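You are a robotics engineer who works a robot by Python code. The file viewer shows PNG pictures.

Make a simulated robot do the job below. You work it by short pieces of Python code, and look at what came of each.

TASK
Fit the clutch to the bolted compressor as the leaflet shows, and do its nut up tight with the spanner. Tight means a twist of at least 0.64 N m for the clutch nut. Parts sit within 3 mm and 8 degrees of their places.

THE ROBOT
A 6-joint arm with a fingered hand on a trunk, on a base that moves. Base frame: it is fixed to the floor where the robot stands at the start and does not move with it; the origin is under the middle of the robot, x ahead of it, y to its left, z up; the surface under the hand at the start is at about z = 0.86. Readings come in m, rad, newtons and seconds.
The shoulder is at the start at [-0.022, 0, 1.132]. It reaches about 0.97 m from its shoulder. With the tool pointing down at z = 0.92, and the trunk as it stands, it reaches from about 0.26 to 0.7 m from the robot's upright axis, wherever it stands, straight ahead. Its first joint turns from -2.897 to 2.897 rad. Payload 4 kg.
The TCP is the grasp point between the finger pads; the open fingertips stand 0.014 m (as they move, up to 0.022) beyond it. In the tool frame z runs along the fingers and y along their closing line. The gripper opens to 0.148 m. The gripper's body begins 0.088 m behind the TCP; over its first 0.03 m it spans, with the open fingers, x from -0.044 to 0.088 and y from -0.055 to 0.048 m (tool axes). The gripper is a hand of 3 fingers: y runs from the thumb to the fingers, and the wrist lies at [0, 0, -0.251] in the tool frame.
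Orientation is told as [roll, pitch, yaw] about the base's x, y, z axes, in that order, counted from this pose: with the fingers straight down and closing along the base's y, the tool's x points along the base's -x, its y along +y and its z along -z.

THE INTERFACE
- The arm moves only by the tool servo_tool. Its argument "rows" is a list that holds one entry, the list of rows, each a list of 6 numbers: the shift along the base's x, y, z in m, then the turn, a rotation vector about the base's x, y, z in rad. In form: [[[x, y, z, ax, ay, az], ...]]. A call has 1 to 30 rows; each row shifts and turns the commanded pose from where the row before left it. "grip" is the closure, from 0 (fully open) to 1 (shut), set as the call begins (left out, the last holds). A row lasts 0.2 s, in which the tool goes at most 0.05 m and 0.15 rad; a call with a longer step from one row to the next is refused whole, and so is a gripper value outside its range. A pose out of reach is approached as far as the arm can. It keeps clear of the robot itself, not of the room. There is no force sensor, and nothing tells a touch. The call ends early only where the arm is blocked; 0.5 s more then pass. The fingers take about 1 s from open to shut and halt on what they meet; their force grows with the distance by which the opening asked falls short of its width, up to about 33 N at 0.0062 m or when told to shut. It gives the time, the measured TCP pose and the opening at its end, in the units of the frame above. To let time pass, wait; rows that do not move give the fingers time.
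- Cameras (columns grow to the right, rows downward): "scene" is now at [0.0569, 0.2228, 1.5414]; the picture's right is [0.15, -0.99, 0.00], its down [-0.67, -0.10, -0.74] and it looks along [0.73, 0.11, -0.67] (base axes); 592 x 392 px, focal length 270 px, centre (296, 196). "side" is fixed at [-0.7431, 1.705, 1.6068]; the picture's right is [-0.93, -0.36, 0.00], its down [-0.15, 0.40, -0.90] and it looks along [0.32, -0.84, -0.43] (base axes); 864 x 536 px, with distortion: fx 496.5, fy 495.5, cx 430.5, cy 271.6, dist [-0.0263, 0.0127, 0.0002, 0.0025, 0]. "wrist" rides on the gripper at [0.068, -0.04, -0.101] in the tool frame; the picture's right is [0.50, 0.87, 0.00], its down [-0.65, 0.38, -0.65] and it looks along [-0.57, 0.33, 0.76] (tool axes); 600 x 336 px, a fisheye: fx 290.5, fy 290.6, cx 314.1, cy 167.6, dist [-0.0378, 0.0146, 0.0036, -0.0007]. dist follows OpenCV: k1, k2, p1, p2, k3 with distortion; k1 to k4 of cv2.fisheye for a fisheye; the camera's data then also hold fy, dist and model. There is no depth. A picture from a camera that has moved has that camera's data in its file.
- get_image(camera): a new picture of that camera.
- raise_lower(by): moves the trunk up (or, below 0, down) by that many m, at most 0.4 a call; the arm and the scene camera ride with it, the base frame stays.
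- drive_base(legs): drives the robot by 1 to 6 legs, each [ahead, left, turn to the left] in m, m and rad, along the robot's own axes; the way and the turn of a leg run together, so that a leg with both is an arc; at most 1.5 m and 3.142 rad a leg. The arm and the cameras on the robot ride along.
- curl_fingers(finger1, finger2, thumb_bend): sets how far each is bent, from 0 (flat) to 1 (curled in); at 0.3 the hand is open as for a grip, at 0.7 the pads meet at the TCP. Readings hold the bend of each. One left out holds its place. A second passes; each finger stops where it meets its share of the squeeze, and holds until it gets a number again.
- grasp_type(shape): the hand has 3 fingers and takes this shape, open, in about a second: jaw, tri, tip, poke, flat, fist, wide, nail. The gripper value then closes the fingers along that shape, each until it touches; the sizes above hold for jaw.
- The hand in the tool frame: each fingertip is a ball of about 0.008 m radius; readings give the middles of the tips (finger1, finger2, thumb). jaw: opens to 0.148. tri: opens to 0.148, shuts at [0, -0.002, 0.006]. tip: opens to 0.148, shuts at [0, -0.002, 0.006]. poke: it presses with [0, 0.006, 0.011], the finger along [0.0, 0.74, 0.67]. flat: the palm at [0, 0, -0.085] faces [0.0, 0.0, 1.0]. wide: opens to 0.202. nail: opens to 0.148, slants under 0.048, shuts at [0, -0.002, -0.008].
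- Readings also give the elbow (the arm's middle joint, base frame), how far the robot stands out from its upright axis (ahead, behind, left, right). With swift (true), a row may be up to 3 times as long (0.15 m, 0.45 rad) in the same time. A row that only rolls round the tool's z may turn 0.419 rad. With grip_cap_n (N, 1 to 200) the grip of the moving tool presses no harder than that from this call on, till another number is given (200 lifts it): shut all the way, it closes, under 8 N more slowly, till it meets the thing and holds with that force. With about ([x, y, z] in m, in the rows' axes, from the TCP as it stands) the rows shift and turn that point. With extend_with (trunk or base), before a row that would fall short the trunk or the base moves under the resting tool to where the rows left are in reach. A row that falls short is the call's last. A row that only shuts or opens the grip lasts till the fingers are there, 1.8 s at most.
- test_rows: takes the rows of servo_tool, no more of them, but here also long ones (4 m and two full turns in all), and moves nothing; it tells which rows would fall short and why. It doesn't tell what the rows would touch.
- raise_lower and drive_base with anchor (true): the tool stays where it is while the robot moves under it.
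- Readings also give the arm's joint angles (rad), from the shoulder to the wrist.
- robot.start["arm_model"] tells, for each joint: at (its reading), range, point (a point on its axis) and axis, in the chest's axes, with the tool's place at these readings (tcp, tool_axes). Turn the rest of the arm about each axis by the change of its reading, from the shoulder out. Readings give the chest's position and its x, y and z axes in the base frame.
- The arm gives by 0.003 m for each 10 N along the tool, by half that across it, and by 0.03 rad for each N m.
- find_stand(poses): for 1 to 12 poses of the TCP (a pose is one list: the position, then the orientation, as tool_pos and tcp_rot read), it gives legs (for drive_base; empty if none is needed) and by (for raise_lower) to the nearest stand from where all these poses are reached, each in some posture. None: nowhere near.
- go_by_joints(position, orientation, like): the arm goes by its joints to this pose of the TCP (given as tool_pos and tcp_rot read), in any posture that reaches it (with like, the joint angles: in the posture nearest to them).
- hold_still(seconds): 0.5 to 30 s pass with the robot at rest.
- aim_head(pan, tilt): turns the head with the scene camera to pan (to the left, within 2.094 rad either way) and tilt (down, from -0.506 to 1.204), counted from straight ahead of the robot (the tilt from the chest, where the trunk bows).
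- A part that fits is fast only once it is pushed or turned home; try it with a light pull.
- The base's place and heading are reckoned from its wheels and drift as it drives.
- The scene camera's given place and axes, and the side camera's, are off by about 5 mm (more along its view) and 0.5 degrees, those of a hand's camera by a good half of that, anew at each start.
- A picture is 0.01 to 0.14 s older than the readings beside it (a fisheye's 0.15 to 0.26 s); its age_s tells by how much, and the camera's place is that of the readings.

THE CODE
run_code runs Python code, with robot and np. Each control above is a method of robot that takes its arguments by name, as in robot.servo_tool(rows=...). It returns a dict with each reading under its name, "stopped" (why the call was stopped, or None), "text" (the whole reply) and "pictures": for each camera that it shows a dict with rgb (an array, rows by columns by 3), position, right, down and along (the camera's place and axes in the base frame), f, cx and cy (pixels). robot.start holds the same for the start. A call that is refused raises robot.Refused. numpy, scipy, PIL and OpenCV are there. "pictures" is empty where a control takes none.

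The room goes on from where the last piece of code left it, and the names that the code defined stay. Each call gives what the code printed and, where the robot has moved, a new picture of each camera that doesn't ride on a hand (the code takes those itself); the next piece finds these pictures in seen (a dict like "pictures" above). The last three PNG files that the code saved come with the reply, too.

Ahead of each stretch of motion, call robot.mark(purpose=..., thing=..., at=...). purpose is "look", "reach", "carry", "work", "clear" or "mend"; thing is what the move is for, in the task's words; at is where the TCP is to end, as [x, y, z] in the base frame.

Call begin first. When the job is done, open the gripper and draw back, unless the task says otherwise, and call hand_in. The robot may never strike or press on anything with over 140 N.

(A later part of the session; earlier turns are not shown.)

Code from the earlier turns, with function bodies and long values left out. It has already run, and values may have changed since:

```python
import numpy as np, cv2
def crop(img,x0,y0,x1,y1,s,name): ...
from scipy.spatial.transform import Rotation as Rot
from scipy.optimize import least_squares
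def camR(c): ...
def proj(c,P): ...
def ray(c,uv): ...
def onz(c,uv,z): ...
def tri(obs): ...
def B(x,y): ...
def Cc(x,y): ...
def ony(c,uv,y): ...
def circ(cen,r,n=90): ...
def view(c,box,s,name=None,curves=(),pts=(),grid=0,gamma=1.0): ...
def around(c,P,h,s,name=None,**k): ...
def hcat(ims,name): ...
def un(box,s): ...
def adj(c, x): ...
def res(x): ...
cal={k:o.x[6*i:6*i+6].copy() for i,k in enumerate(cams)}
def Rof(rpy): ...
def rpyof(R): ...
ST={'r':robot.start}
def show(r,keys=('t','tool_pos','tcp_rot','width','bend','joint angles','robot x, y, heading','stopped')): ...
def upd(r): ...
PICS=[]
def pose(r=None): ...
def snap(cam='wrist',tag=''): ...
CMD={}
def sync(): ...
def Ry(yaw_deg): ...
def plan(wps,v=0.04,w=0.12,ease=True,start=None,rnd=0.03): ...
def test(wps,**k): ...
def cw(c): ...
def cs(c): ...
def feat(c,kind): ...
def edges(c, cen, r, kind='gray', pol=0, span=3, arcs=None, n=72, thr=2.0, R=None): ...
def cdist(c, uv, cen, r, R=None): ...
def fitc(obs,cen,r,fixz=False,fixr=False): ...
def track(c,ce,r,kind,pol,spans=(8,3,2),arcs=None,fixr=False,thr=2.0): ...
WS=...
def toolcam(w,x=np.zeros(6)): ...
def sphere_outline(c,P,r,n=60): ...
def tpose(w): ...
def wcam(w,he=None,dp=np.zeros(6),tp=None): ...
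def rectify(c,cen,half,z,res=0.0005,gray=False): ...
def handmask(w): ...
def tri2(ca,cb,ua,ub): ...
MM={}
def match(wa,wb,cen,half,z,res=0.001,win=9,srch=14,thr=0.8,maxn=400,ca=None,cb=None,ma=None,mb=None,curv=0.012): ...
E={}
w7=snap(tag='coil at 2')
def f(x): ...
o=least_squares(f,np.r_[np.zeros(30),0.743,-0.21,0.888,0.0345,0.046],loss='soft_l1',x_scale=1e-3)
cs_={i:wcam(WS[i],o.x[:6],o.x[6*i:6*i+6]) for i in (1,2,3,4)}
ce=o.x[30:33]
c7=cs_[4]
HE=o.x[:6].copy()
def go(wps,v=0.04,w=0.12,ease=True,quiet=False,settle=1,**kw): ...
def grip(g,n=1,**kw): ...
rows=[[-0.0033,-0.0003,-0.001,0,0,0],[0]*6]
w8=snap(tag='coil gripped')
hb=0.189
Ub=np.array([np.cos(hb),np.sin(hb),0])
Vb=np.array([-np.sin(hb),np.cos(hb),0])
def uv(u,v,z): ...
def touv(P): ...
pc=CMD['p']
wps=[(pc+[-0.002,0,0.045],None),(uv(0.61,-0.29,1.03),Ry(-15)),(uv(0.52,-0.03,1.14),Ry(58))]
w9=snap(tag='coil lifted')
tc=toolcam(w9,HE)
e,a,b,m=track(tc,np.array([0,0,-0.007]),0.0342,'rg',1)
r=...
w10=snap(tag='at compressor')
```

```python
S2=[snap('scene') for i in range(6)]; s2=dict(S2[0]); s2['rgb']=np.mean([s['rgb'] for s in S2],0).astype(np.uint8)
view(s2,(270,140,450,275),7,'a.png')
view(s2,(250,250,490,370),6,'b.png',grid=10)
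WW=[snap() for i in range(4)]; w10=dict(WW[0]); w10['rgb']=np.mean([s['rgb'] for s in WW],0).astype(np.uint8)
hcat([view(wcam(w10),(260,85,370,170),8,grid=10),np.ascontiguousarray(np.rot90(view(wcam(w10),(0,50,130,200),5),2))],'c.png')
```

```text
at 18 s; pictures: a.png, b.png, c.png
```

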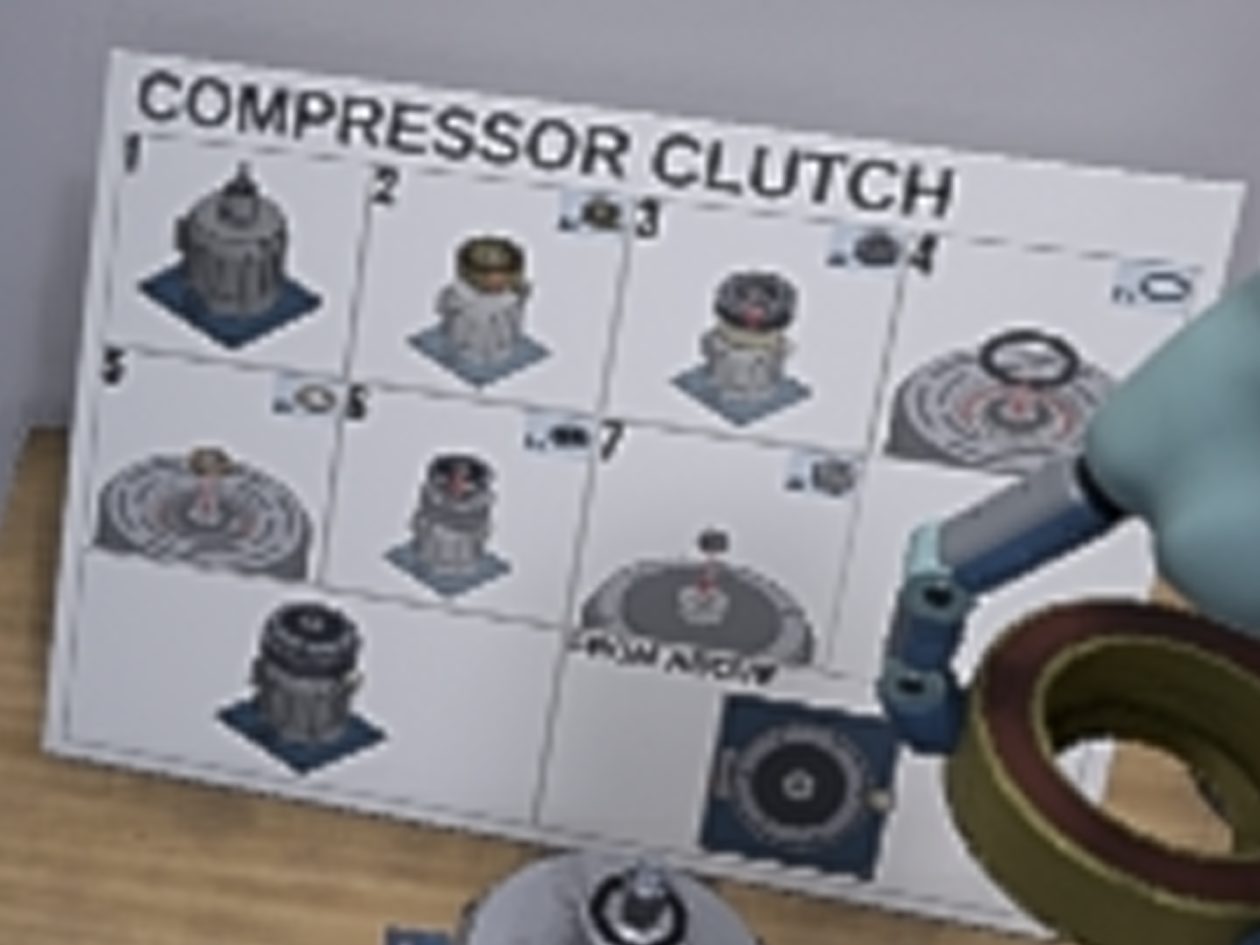

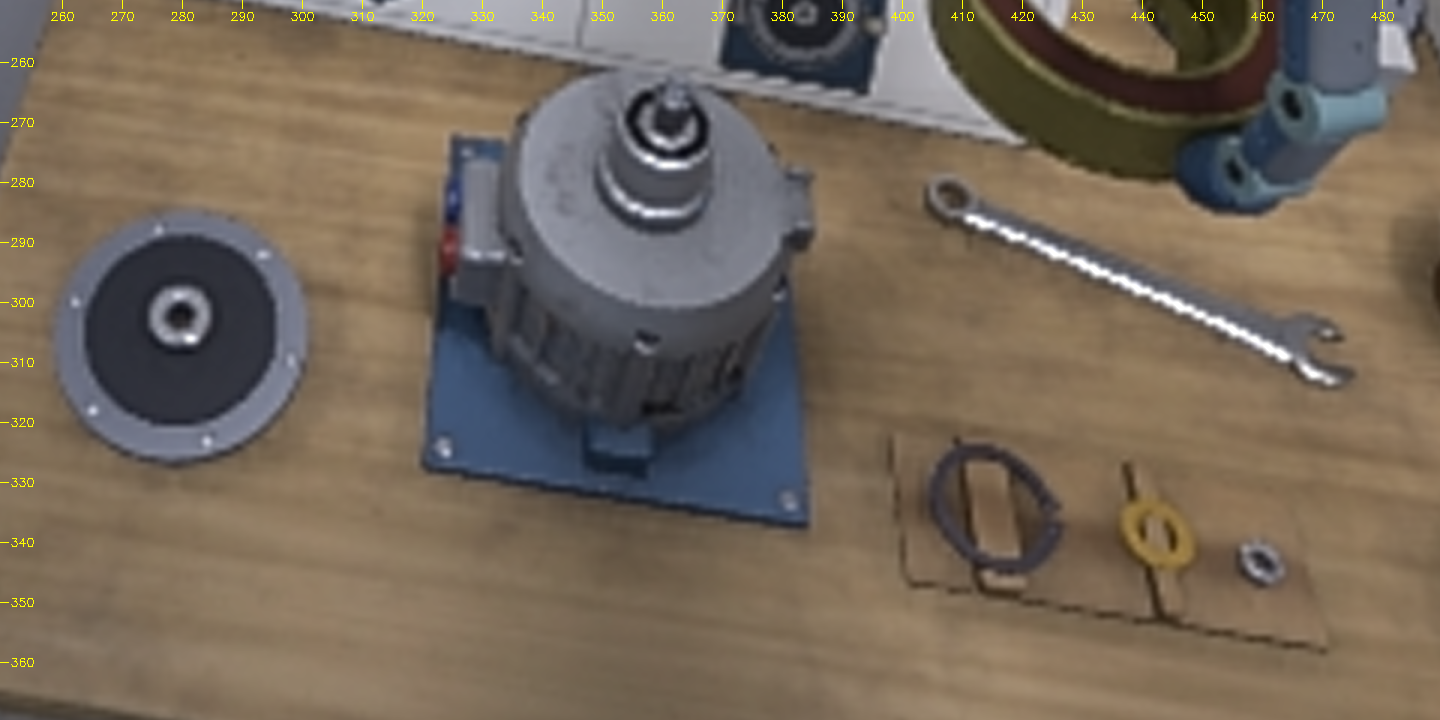

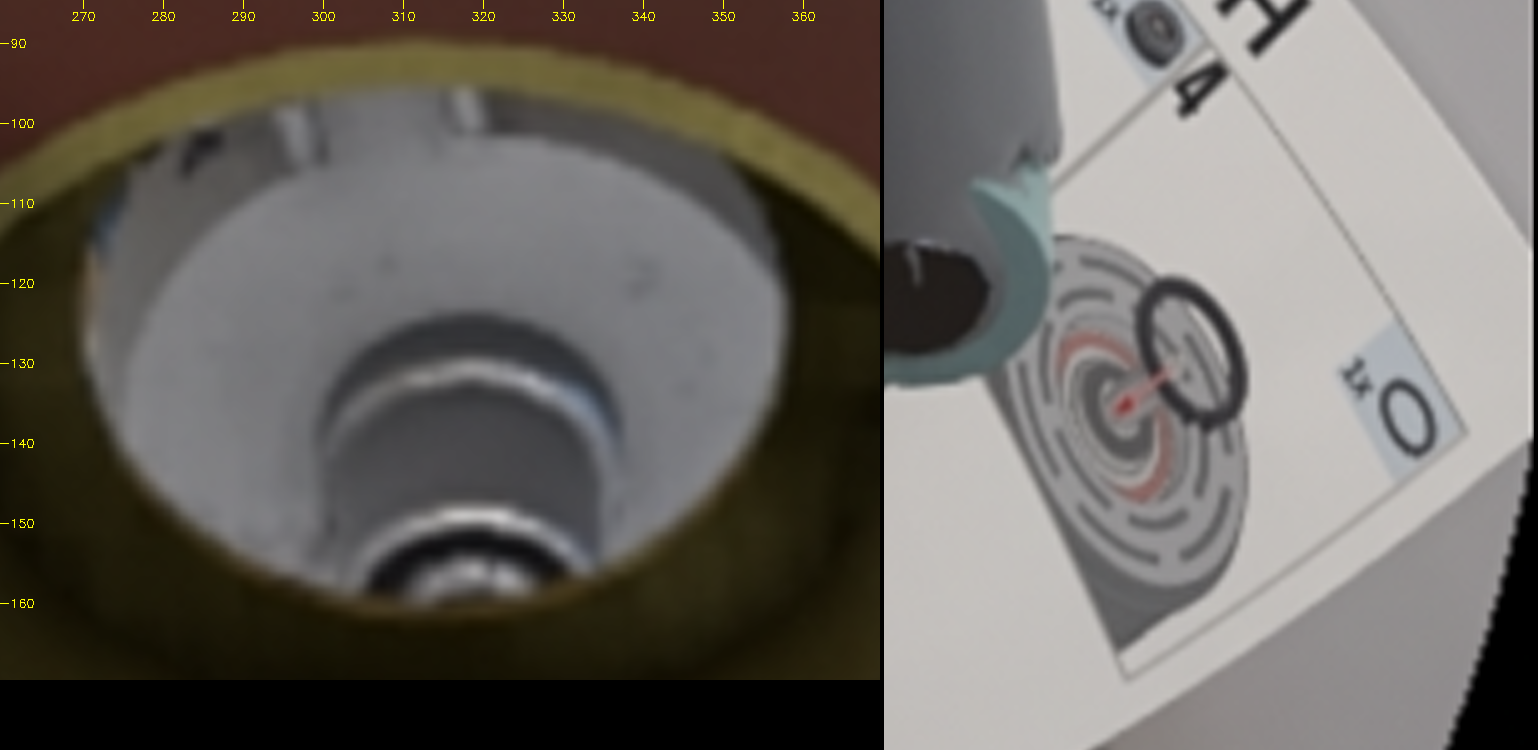

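```python
cw10=wcam(w10); cs2=cs(s2)
Pn,e=tri([(cs2,(360.6,270.8)),(cw10,(318.2,162))]); print(Pn,e)
Pf,e=tri([(cs2,(358,281)),(cw10,(318,136.5))]); print(Pf,e)
SD=[snap('side') for i in range(4)]; sd1=dict(SD[0]); sd1['rgb']=np.mean([s['rgb'] for s in SD],0).astype(np.uint8); sd1=adj(sd1,cal['sd'])
ax=Pn[:2]
def model(ax,dz=0):
    return [circ([*ax,0.979+dz],0.053),circ([*ax,0.990+dz],0.0205),circ([*ax,1.019+dz],0.0175,60),circ([*ax,1.04+dz],0.004,20),circ([*ax,0.979+dz],0.0205)]
cv=model(ax)
hcat([around(cs2,[*ax,0.99],32,9,curves=cv,grid=10),around(cw10,[*ax,0.975],48,6,curves=cv,grid=10),around(sd1,[0.42,0.6577,1.0],24,12,curves=model([0.42,0.6577]),grid=10)],'a.png')
```

```text
[0.4228 0.6559 1.0104] [[-0.1, -0.4], [0.5, -0.6]]
[0.4231 0.6549 0.9663] [[-0.0, -0.1], [0.1, -0.1]]
at 18 s; pictures: a.png
```

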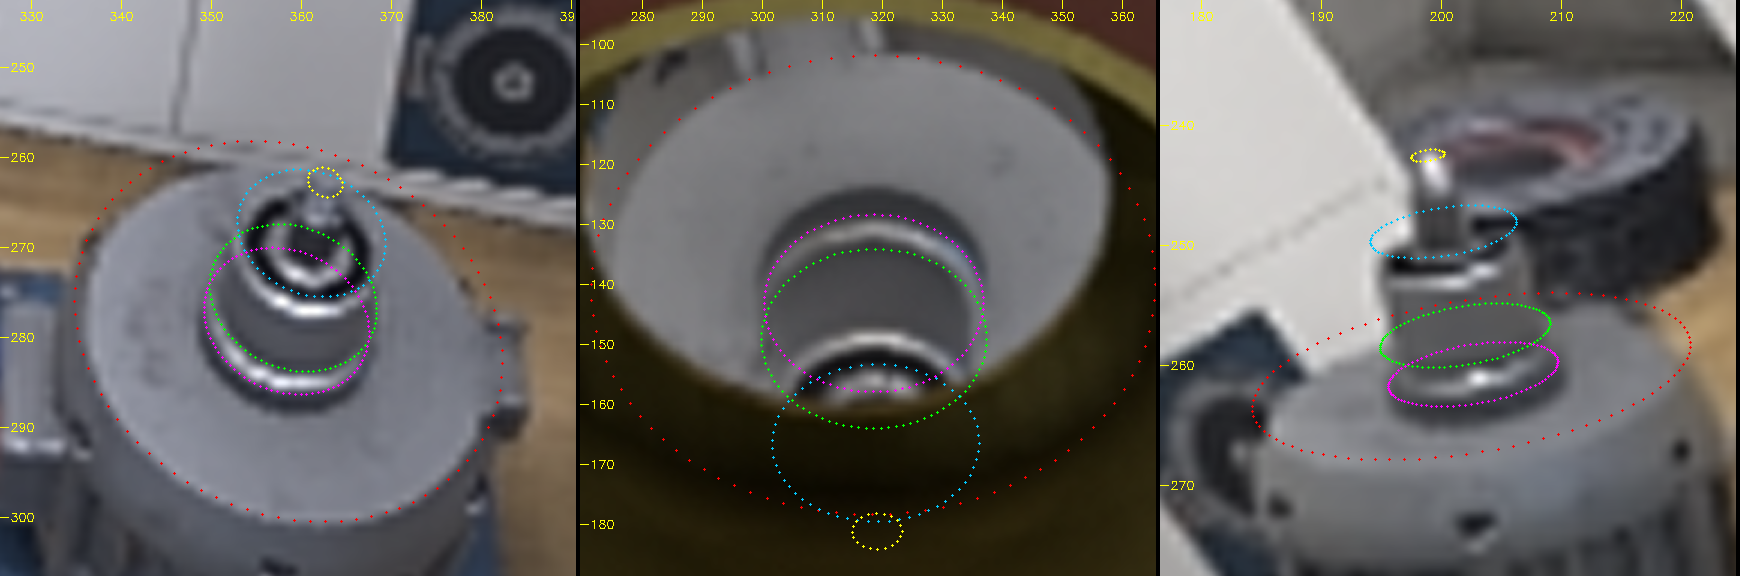

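```python
ax=np.array([0.4228,0.6555])
ob=[]
def ed(c,z,r,pol,arcs,span=2.5,kind='gray',ax_=None,thr=2):
    a_=ax if ax_ is None else ax_
    return edges(c,np.r_[a_,z],r,kind,pol,span,arcs,thr=thr)
obs={'face':[(cw10,ed(cw10,0.970,0.051,-1,[(300,345),(205,255)],4)),(cs2,ed(cs2,0.970,0.051,-1,[(100,250)],2))],
     'cbase':[(cw10,ed(cw10,0.970,0.0215,1,[(200,340)],3)),(cs2,ed(cs2,0.970,0.0215,1,[(120,270)],2))],
     'seal':[(cw10,ed(cw10,1.0104,0.0145,1,[(205,335)],2.5)),(cs2,ed(cs2,1.0104,0.0145,1,[(110,300)],1.5))]}
def f(x):
    r=[]
    for k,z,rr in (('face',x[2],x[4]),('cbase',x[2],x[5]),('seal',x[3],x[6])):
        for c,e in obs[k]: r.append(cdist(c,e,np.r_[x[:2],z],rr))
    return np.concatenate(r)
o=least_squares(f,[*ax,0.97,1.01,0.051,0.0215,0.0145],loss='soft_l1',f_scale=0.3,x_scale=1e-3); print(o.x,np.median(np.abs(o.fun)))
ax=o.x[:2]; zf=o.x[2]; zn=o.x[3]
cv=[circ([*ax,zf],o.x[4]),circ([*ax,zf],o.x[5]),circ([*ax,zn],o.x[6],60),circ([*ax,zn],0.0175,60),circ([*ax,zf+0.009],o.x[5]),circ([*ax,1.035],0.004,20)]
hcat([around(cs2,[*ax,0.98],32,10,curves=cv,grid=10,pts=np.vstack([obs[k][1][1] for k in obs])),around(cw10,[*ax,0.965],48,8,curves=cv,grid=10,pts=np.vstack([obs[k][0][1] for k in obs]))],'a.png')
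im1,f1,_=rectify(cw10,ax,0.08,zf,0.0002); im2,_,_=rectify(cs2,ax,0.08,zf,0.0002)
hcat([im1,im2],'b.png')
tc=toolcam(w10,HE)
view(tc,(240,0,340,60),10,'c.png',grid=10)
```

```text
[0.4229 0.6557 0.972  1.0114 0.0498 0.0218 0.0149] 0.14543891251505828
at 18 s; pictures: a.png, b.png, c.png
```

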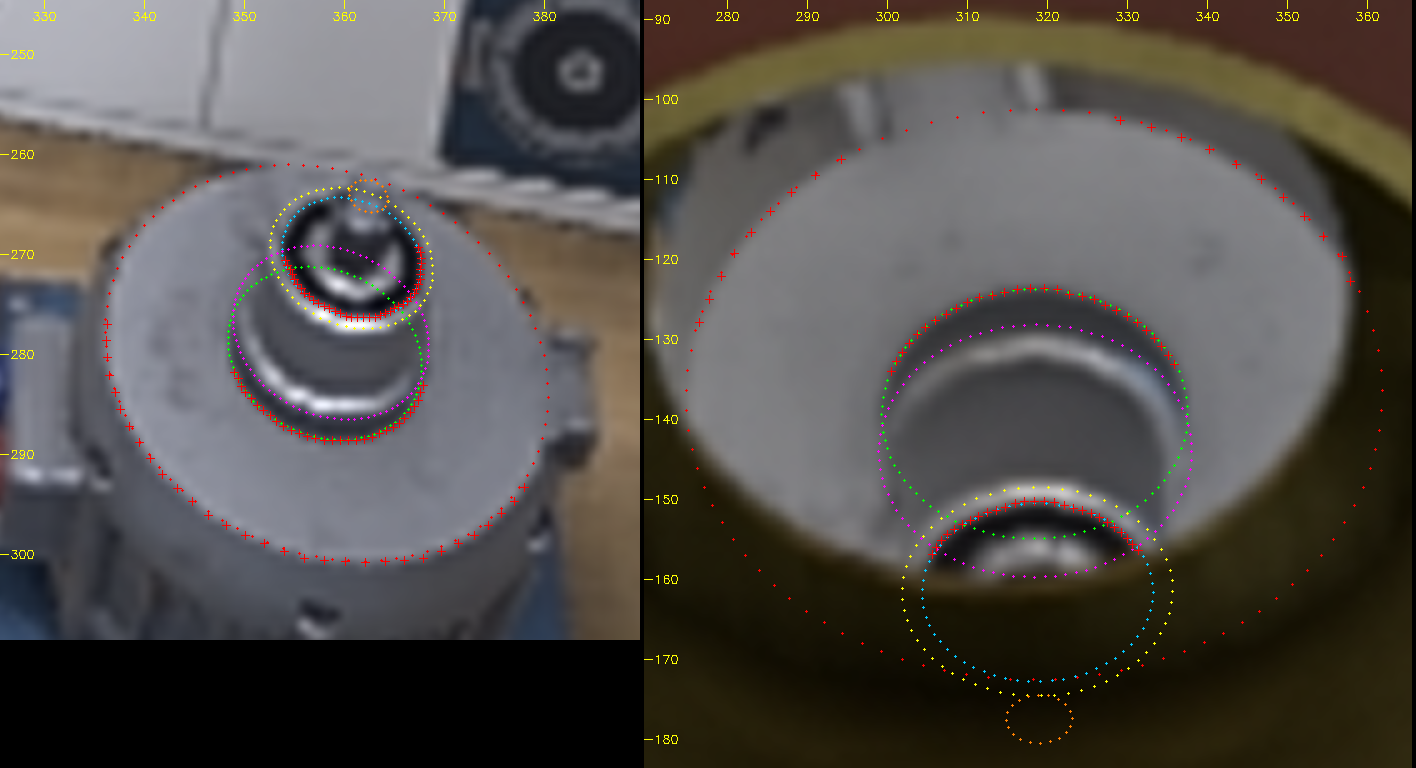

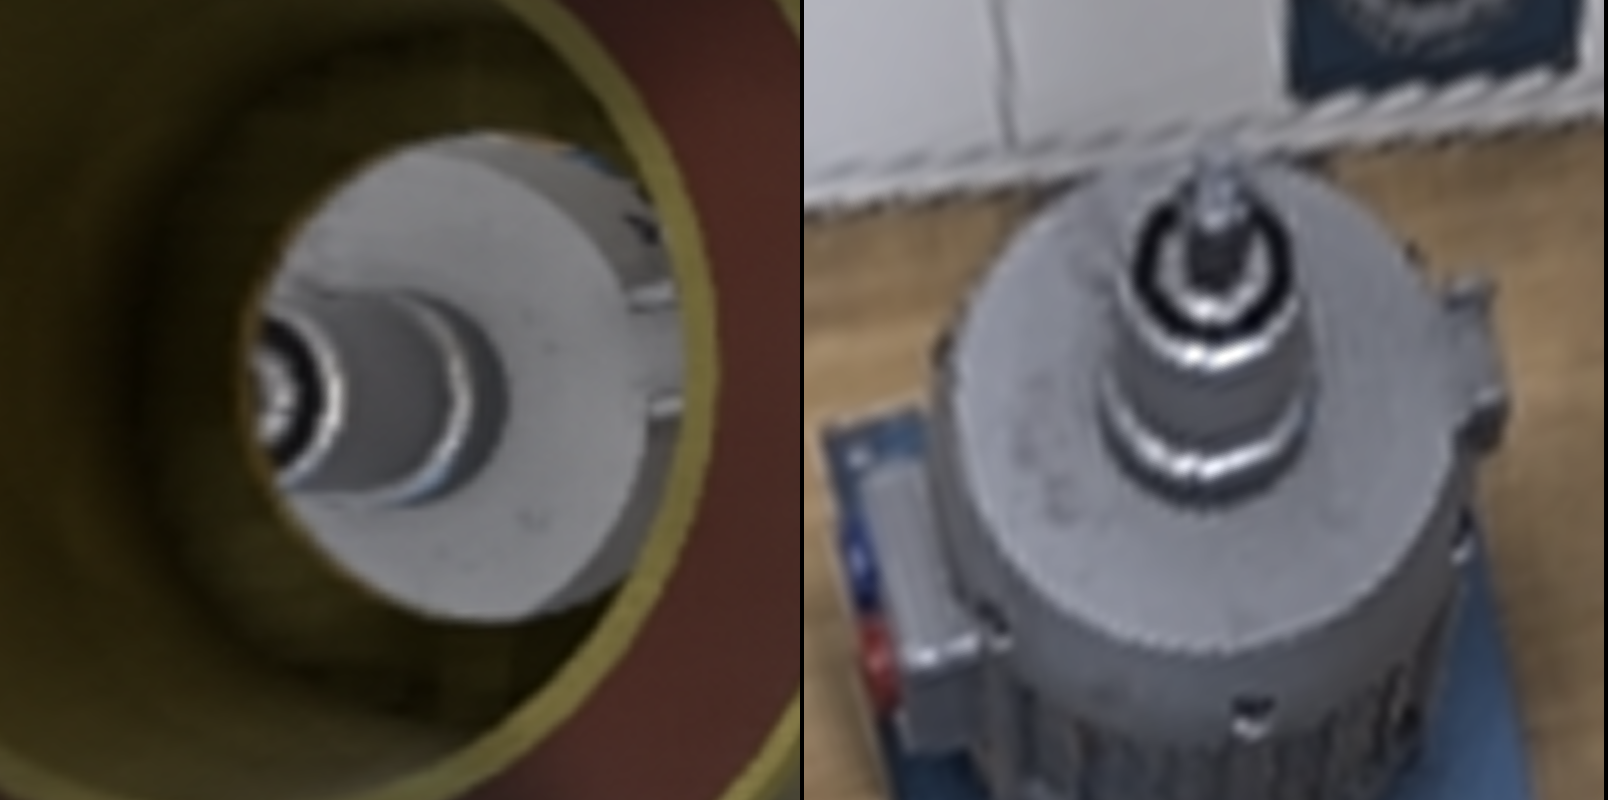

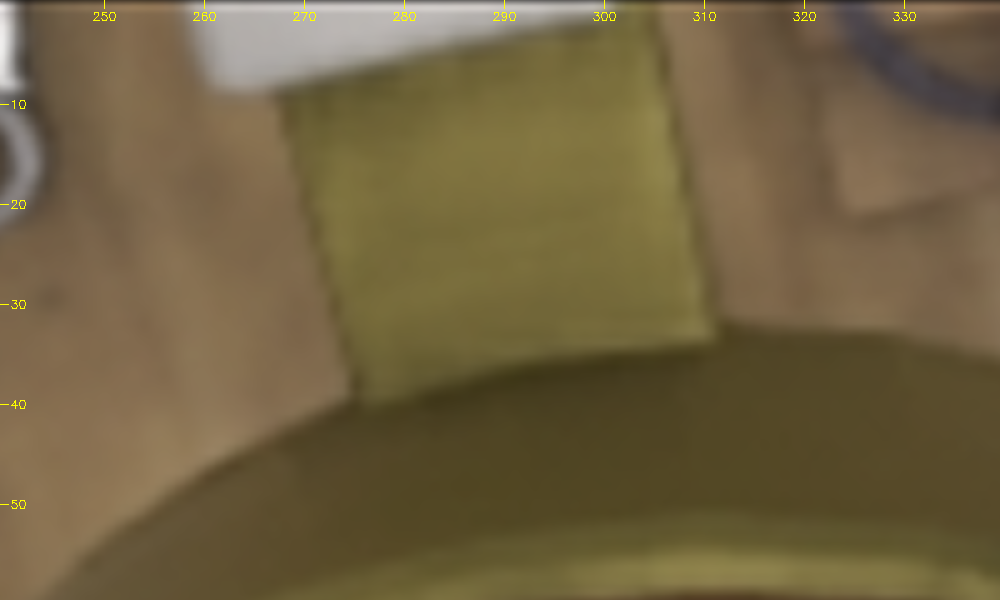

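```python
def coil_in_tool(w,ce=np.array([0,-0.0015,-0.008]),r1=0.0340):
    tc=toolcam(w,HE)
    e1,a,b,m=track(tc,ce,r1,'rg',1); e2,a2,b2,m2=track(tc,a,b*1.328,'rg',-1,spans=(2,1.5))
    def f(x):
        R=Rot.from_rotvec([x[3],x[4],0]).as_matrix()
        return np.r_[cdist(tc,e1,x[:3],r1,R),cdist(tc,e2,x[:3],x[5],R)]
    o=least_squares(f,np.r_[a,0,0,b2],loss='soft_l1',f_scale=0.3,x_scale=1e-3); return o.x,np.median(np.abs(o.fun))
for w in (w7,w8,w9,w10):
    try: print(coil_in_tool(w))
    except Exception as ex: print(ex)
tc=toolcam(w10,HE); T=un((240,0),10)
Q=onz(tc,[T(279,100),T(357,395),T(657,10),T(716,325)],0.018); print(Q)
x,_=coil_in_tool(w10); ct=x[:3]
mid1=(Q[0]+Q[2])/2; mid2=(Q[1]+Q[3])/2
print('edge dirs',np.degrees(np.arctan2(*(Q[0]-Q[1])[1::-1])),np.degrees(np.arctan2(*(Q[2]-Q[3])[1::-1])),'mid dirs',np.degrees(np.arctan2(*(mid1-ct)[1::-1])),np.degrees(np.arctan2(*(mid2-ct)[1::-1])),np.linalg.norm(Q[1]-Q[3]),np.linalg.norm((mid2-ct)[:2]))
W_=un((260,85),8)
for z in (0.972,0.977):
    Q=onz(cw10,[W_(293,135),W_(467,110)],z); m=Q.mean(0)[:2]-ax; print(Q,np.degrees(np.arctan2(m[1],m[0]))%360,np.linalg.norm(Q[0]-Q[1]),np.linalg.norm(m))
Sx=un((250,250),6); Q=onz(cs2,[Sx(421,465),Sx(809,524),Sx(452,137)],0.866); print(Q,np.degrees(np.arctan2(*(Q[1]-Q[0])[1::-1]))%360,np.degrees(np.arctan2(*(Q[2]-Q[0])[1::-1])))
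```

```text
(array([ 0.0027, -0.003 , -0.0069,  0.0023,  0.0088,  0.0455]), np.float64(0.18547681769305918))
(array([ 0.0011, -0.0024, -0.0086, -0.0044,  0.0061,  0.0454]), np.float64(0.22873150669094097))
(array([ 0.0011, -0.0021, -0.0086,  0.0003,  0.0039,  0.0454]), np.float64(0.2808160561204517))
(array([ 0.0009, -0.0017, -0.0084, -0.0034, -0.0002,  0.0455]), np.float64(0.17783134041638993))
[[ 0.043  -0.0474  0.018 ]
 [ 0.0327 -0.0385  0.018 ]
 [ 0.0536 -0.0358  0.018 ]
 [ 0.0427 -0.0268  0.018 ]]
edge dirs -40.99920328887464 -39.418919186840775 mid dirs -40.09544835849045 -40.066627001567696 0.015357293583337301 0.048120809504924165
[[0.4446 0.6052 0.972 ]
 [0.4217 0.6024 0.972 ]] 281.19295045642286 0.02301888138282353 0.05286208891278088
[[0.4441 0.6026 0.977 ]
 [0.4217 0.5999 0.977 ]] 280.4189100009943 0.022593340749980165 0.055356806060778675
[[0.3345 0.7154 0.866 ]
 [0.3632 0.5679 0.866 ]
 [0.4809 0.7422 0.866 ]] 281.01629899071975 10.388951367378741
at 18 s; pictures: none, as the robot has not moved
```

```python
CMD['p'],CMD['R']=tpose(w10); 
Rc=Ry(60.6); off=Rc@np.array([0.0009,-0.0017,0])
tp=lambda z:np.r_[ax-off[:2],z]
r=go([(tp(1.085),Rc),(tp(1.042),None)],v=0.03)
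w11=snap(tag='coil over nose'); c=wcam(w11); print(w11['tpm'][0],rpyof(w11['tpm'][1]))
x,m=coil_in_tool(w11); print(x,m)
pt,Rt=w11['tpm']; cc_=pt+Rt@x[:3]; print('coil top',cc_)
cv=[circ([*ax,zf],0.0498),circ([*ax,zf],0.0218),circ([*ax,zn],0.0149,60),circ([*ax,zn],0.0175,60),circ(cc_-[0,0,0.026],0.0218)]
view(c,(200,0,430,230),5,'a.png',curves=cv,grid=10,gamma=0.8)
```

```text
t: 19.3 | tool_pos: [0.4223, 0.6565, 1.0422] | tcp_rot: [0.004, -0.006, 1.051] | width: 0.0894 | bend: [0.47, 0.46, 0.45] | joint angles: [-0.321, 0.194, 0.0, 1.929, -0.044, 0.897, -2.093] | robot x, y, heading: [0.0491, 0.4489, 0.182] | stopped: None
   err mm [ 0.5 -0.8  0.2] rot mrad [ 7.  1. -7.]
[0.4225 0.6566 1.0417] [ 0.0037 -0.0047  1.0523]
[ 0.0009 -0.0017 -0.0083 -0.0018 -0.0005  0.0455] 0.2885216263095062
coil top [0.4235 0.6549 1.05  ]
at 19 s; pictures: scene, side, a.png
```

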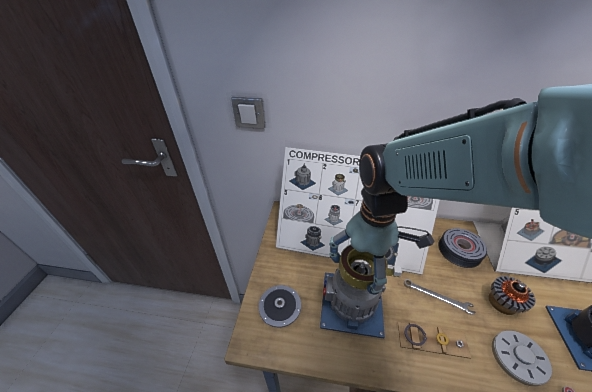

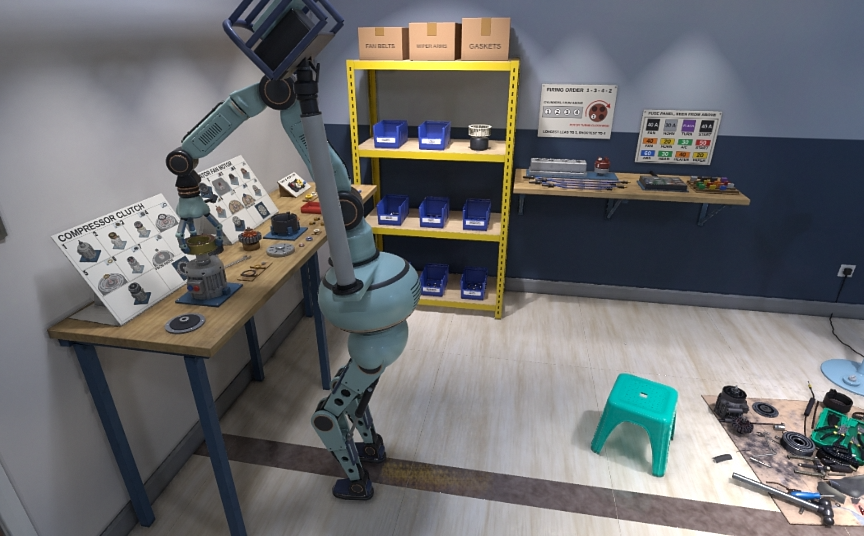

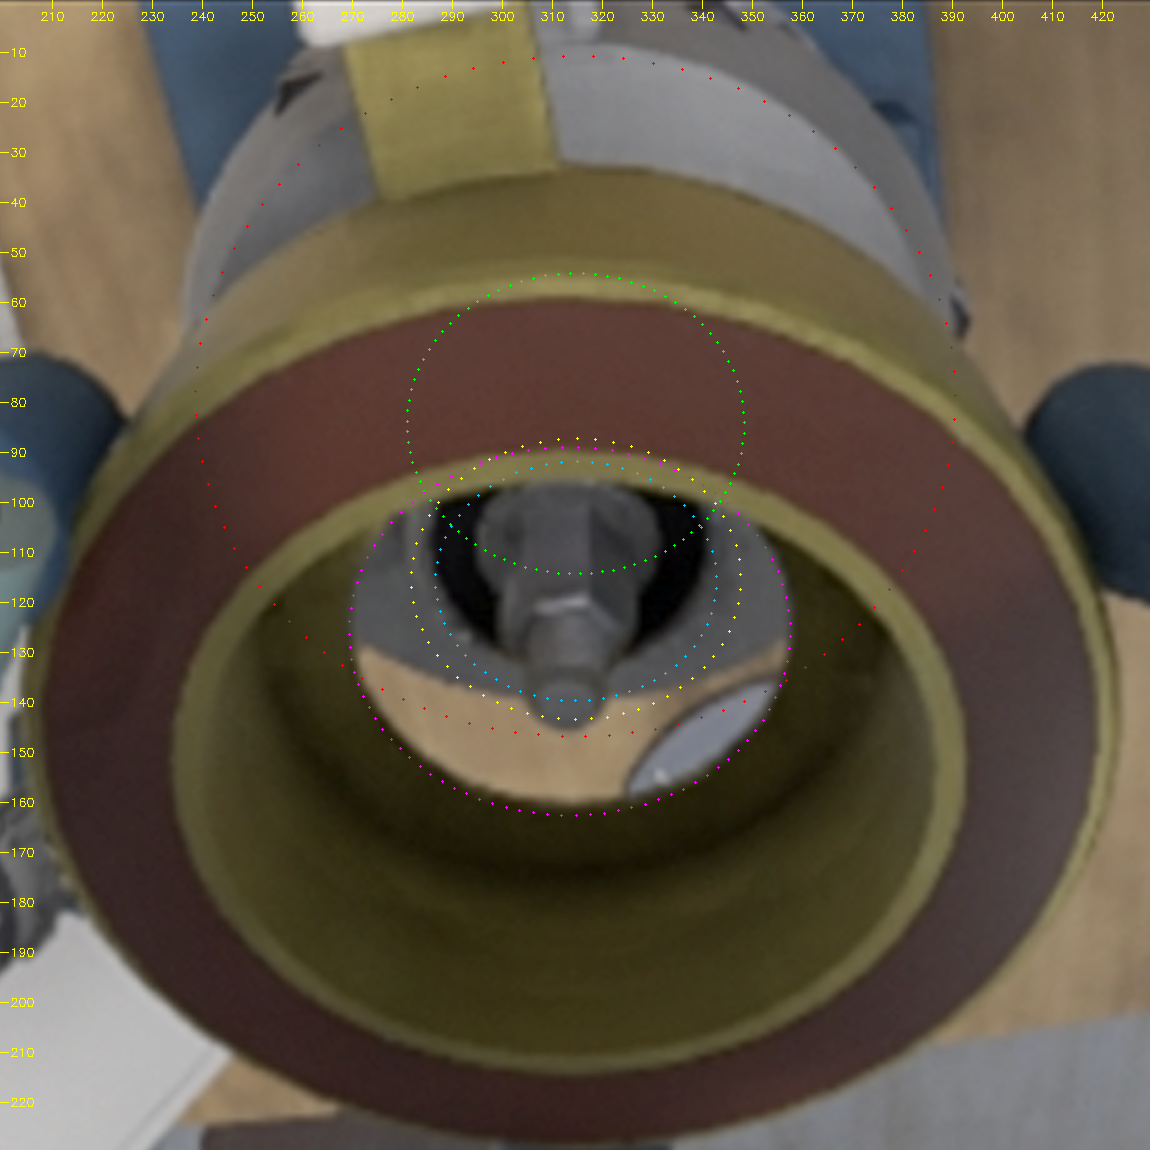

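```python
c11=wcam(w11); a2=ax+[0,-0.002]
obs['face'].append((c11,np.vstack([ed(c11,0.969,0.050,-1,[(228,262)],4,ax_=a2),ed(c11,0.969,0.050,0,[(55,80),(100,130)],5,kind='rb',ax_=a2)])))
obs['seal'].append((c11,ed(c11,1.008,0.0149,1,[(345,415),(120,190)],5,ax_=a2)))
def f(x,usescene=0.0):
    r=[]
    for k,z,rr in (('face',x[2],x[4]),('cbase',x[2],x[5]),('seal',x[3],x[6])):
        for c,e in obs[k]: r.append(cdist(c,e,np.r_[x[:2],z],rr)*(usescene if c['cam']=='scene' else 1))
    return np.concatenate(r)
o=least_squares(f,[*ax,0.97,1.01,0.051,0.0215,0.0145],loss='soft_l1',f_scale=0.3,x_scale=1e-3); print(o.x,np.median(np.abs(o.fun[o.fun!=0])))
xx=o.x
cv=[circ([*xx[:2],xx[2]],xx[4]),circ([*xx[:2],xx[2]],xx[5]),circ([*xx[:2],xx[3]],xx[6],60),circ([*xx[:2],xx[3]],0.0175,60),circ([*xx[:2],xx[3]+0.022],0.004,30)]
hcat([view(c11,(230,0,400,170),6,curves=cv,grid=10,gamma=0.7,pts=np.vstack([obs[k][2][1] for k in ('face','seal')])),around(cw10,[*ax,0.965],48,7,curves=cv,grid=10)],'a.png')
```

```text
[0.4235 0.6499 0.976  1.0161 0.0464 0.0191 0.0134] 0.3201404255569945
at 19 s; pictures: a.png
```

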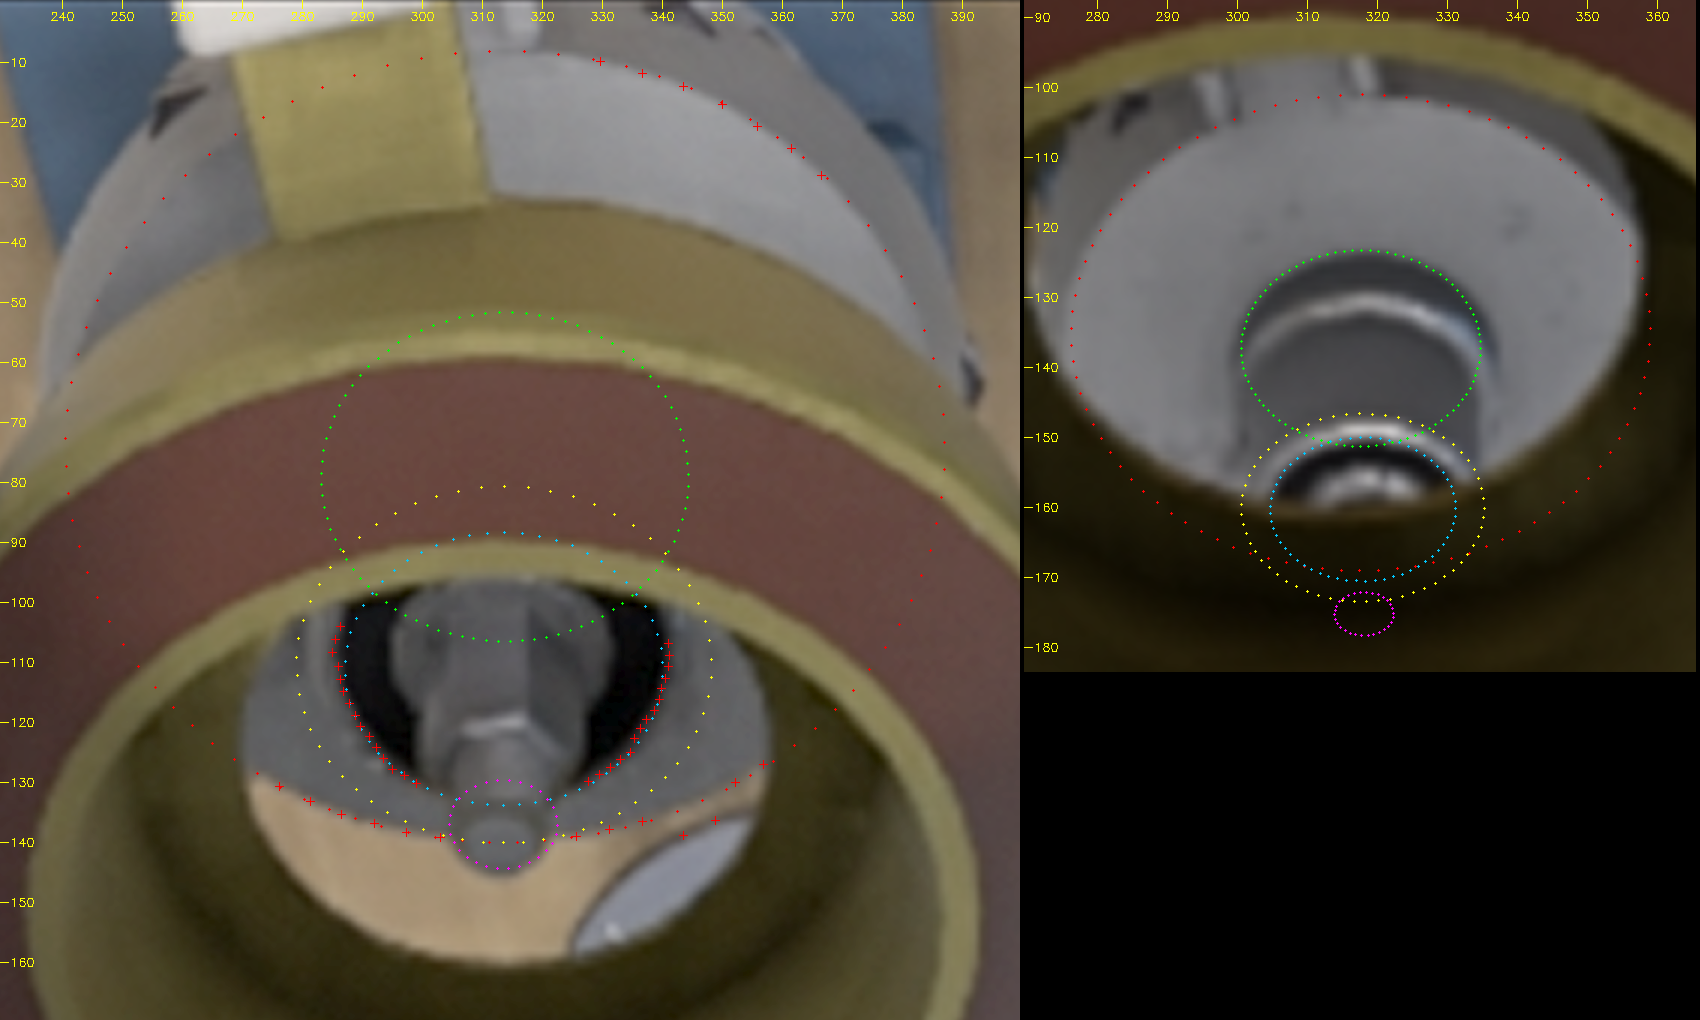

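```python
def avg(cam='wrist',n=4,tag=''):
    L_=[snap(cam,tag) for i in range(n)]; d=dict(L_[-1]); d['rgb']=np.mean([s['rgb'] for s in L_],0); del PICS[-n:]
    d['rgb']=np.clip(d['rgb']+0.5,0,255).astype(np.uint8); d['idx']=len(PICS); PICS.append(d); return d
w12=avg(tag='coil over nose 2'); c12=wcam(w12); print(ST['r']['t'],w12['tpm'][0])
for k in ('face','seal'):
    for i in (0,2):
        c,e=obs[k][i]; print(k,i,fitc([(c,e)],np.r_[ax,0.972 if k=='face' else 1.0114],0.05 if k=='face' else 0.0149,fixz=True))
print('cbase',fitc([obs['cbase'][0]],np.r_[ax,0.972],0.021,fixz=True))
view(c12,(215,0,415,165),7,'a.png',grid=10,gamma=0.7)
s3=avg('scene'); view(cs(s3),(310,215,430,345),8,'b.png',grid=10,gamma=0.8)
print(s3['position'],s2['position'])
```

```text
19.3 [0.4225 0.6566 1.0417]
face 0 (array([0.4229, 0.6556, 0.972 ]), np.float64(0.049583905484223666), np.float64(0.04357390926036188))
face 2 (array([0.4237, 0.6517, 0.972 ]), np.float64(0.04739645792088917), np.float64(0.10117352201824054))
seal 0 (array([0.4231, 0.6554, 1.0114]), np.float64(0.014745313279016405), np.float64(0.0603624473664149))
seal 2 (array([0.4237, 0.6517, 1.0114]), np.float64(0.014353333346891341), np.float64(0.3129855873162354))
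cbase (array([0.423 , 0.6555, 0.972 ]), np.float64(0.021584768436127992), np.float64(0.0619789049284648))
[0.067  0.6782 1.5414] [0.0666 0.6793 1.5413]
at 19 s; pictures: a.png, b.png
```

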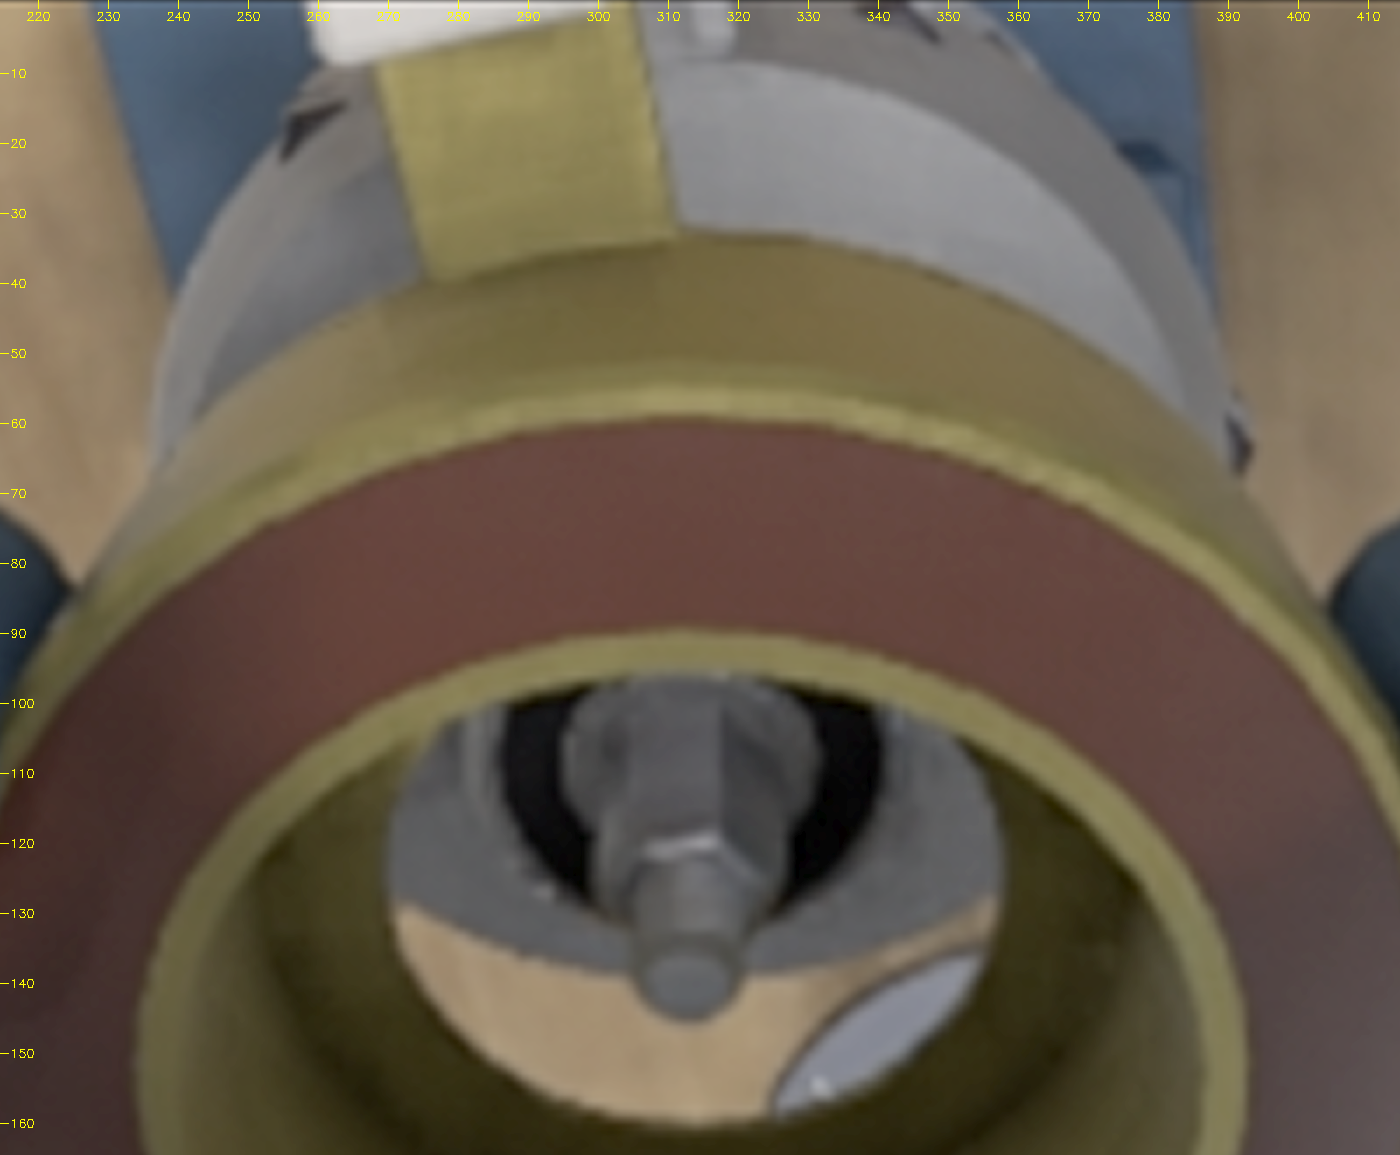

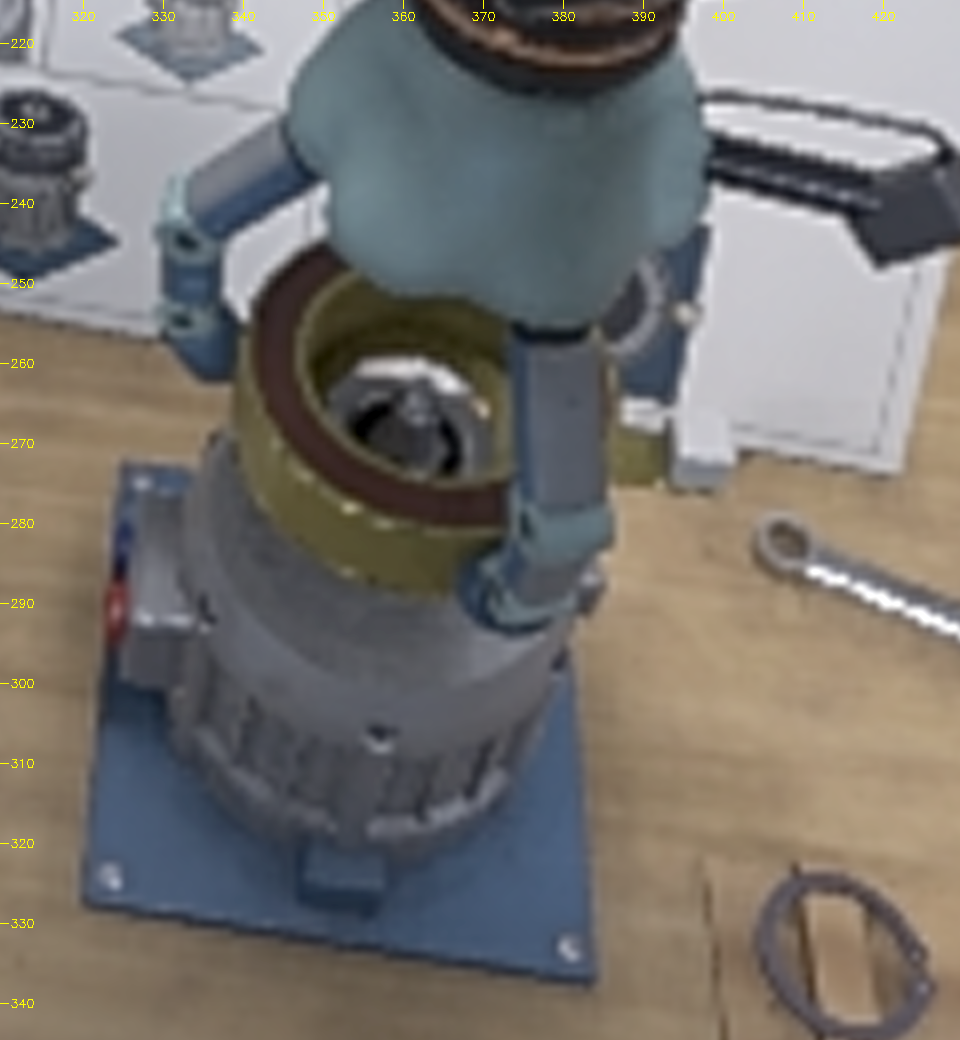

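```python
r=upd(robot.hold_still(seconds=0.5)); show(r)
w12=avg(tag='coil over nose 3'); c12=wcam(w12); print(w12['tpm'][0],w12['age_s'])
e=np.vstack([ed(c12,0.972,0.0495,-1,[(228,262)],4),ed(c12,0.972,0.0495,0,[(55,80),(100,130)],5,kind='rb')]); print(fitc([(c12,e)],np.r_[ax,0.972],0.05,fixz=True))
e2=ed(c12,1.0114,0.0147,1,[(345,415),(120,190)],5); print(fitc([(c12,e2)],np.r_[ax,1.0114],0.0147,fixz=True))
cv=[circ([*ax,zf],0.0496),circ([*ax,zn],0.0147,60),circ([*ax,zn],0.0175,60)]
view(c12,(215,0,415,165),7,'a.png',grid=10,gamma=0.7,curves=cv,pts=np.vstack([e,e2]))
```

```text
t: 19.8 | tool_pos: [0.4221, 0.6563, 1.0427] | tcp_rot: [0.004, -0.006, 1.051] | width: 0.0894 | bend: [0.47, 0.46, 0.45] | joint angles: [-0.321, 0.192, 0.0, 1.929, -0.044, 0.897, -2.093] | robot x, y, heading: [0.0491, 0.449, 0.182] | stopped: None
[0.4223 0.6564 1.0421] 0.23
(array([0.4234, 0.6557, 0.972 ]), np.float64(0.049476373526533675), np.float64(0.1222717428362793))
(array([0.4236, 0.6571, 1.0114]), np.float64(0.015344211785292052), np.float64(0.38370506195053544))
at 20 s; pictures: scene, side, a.png
```

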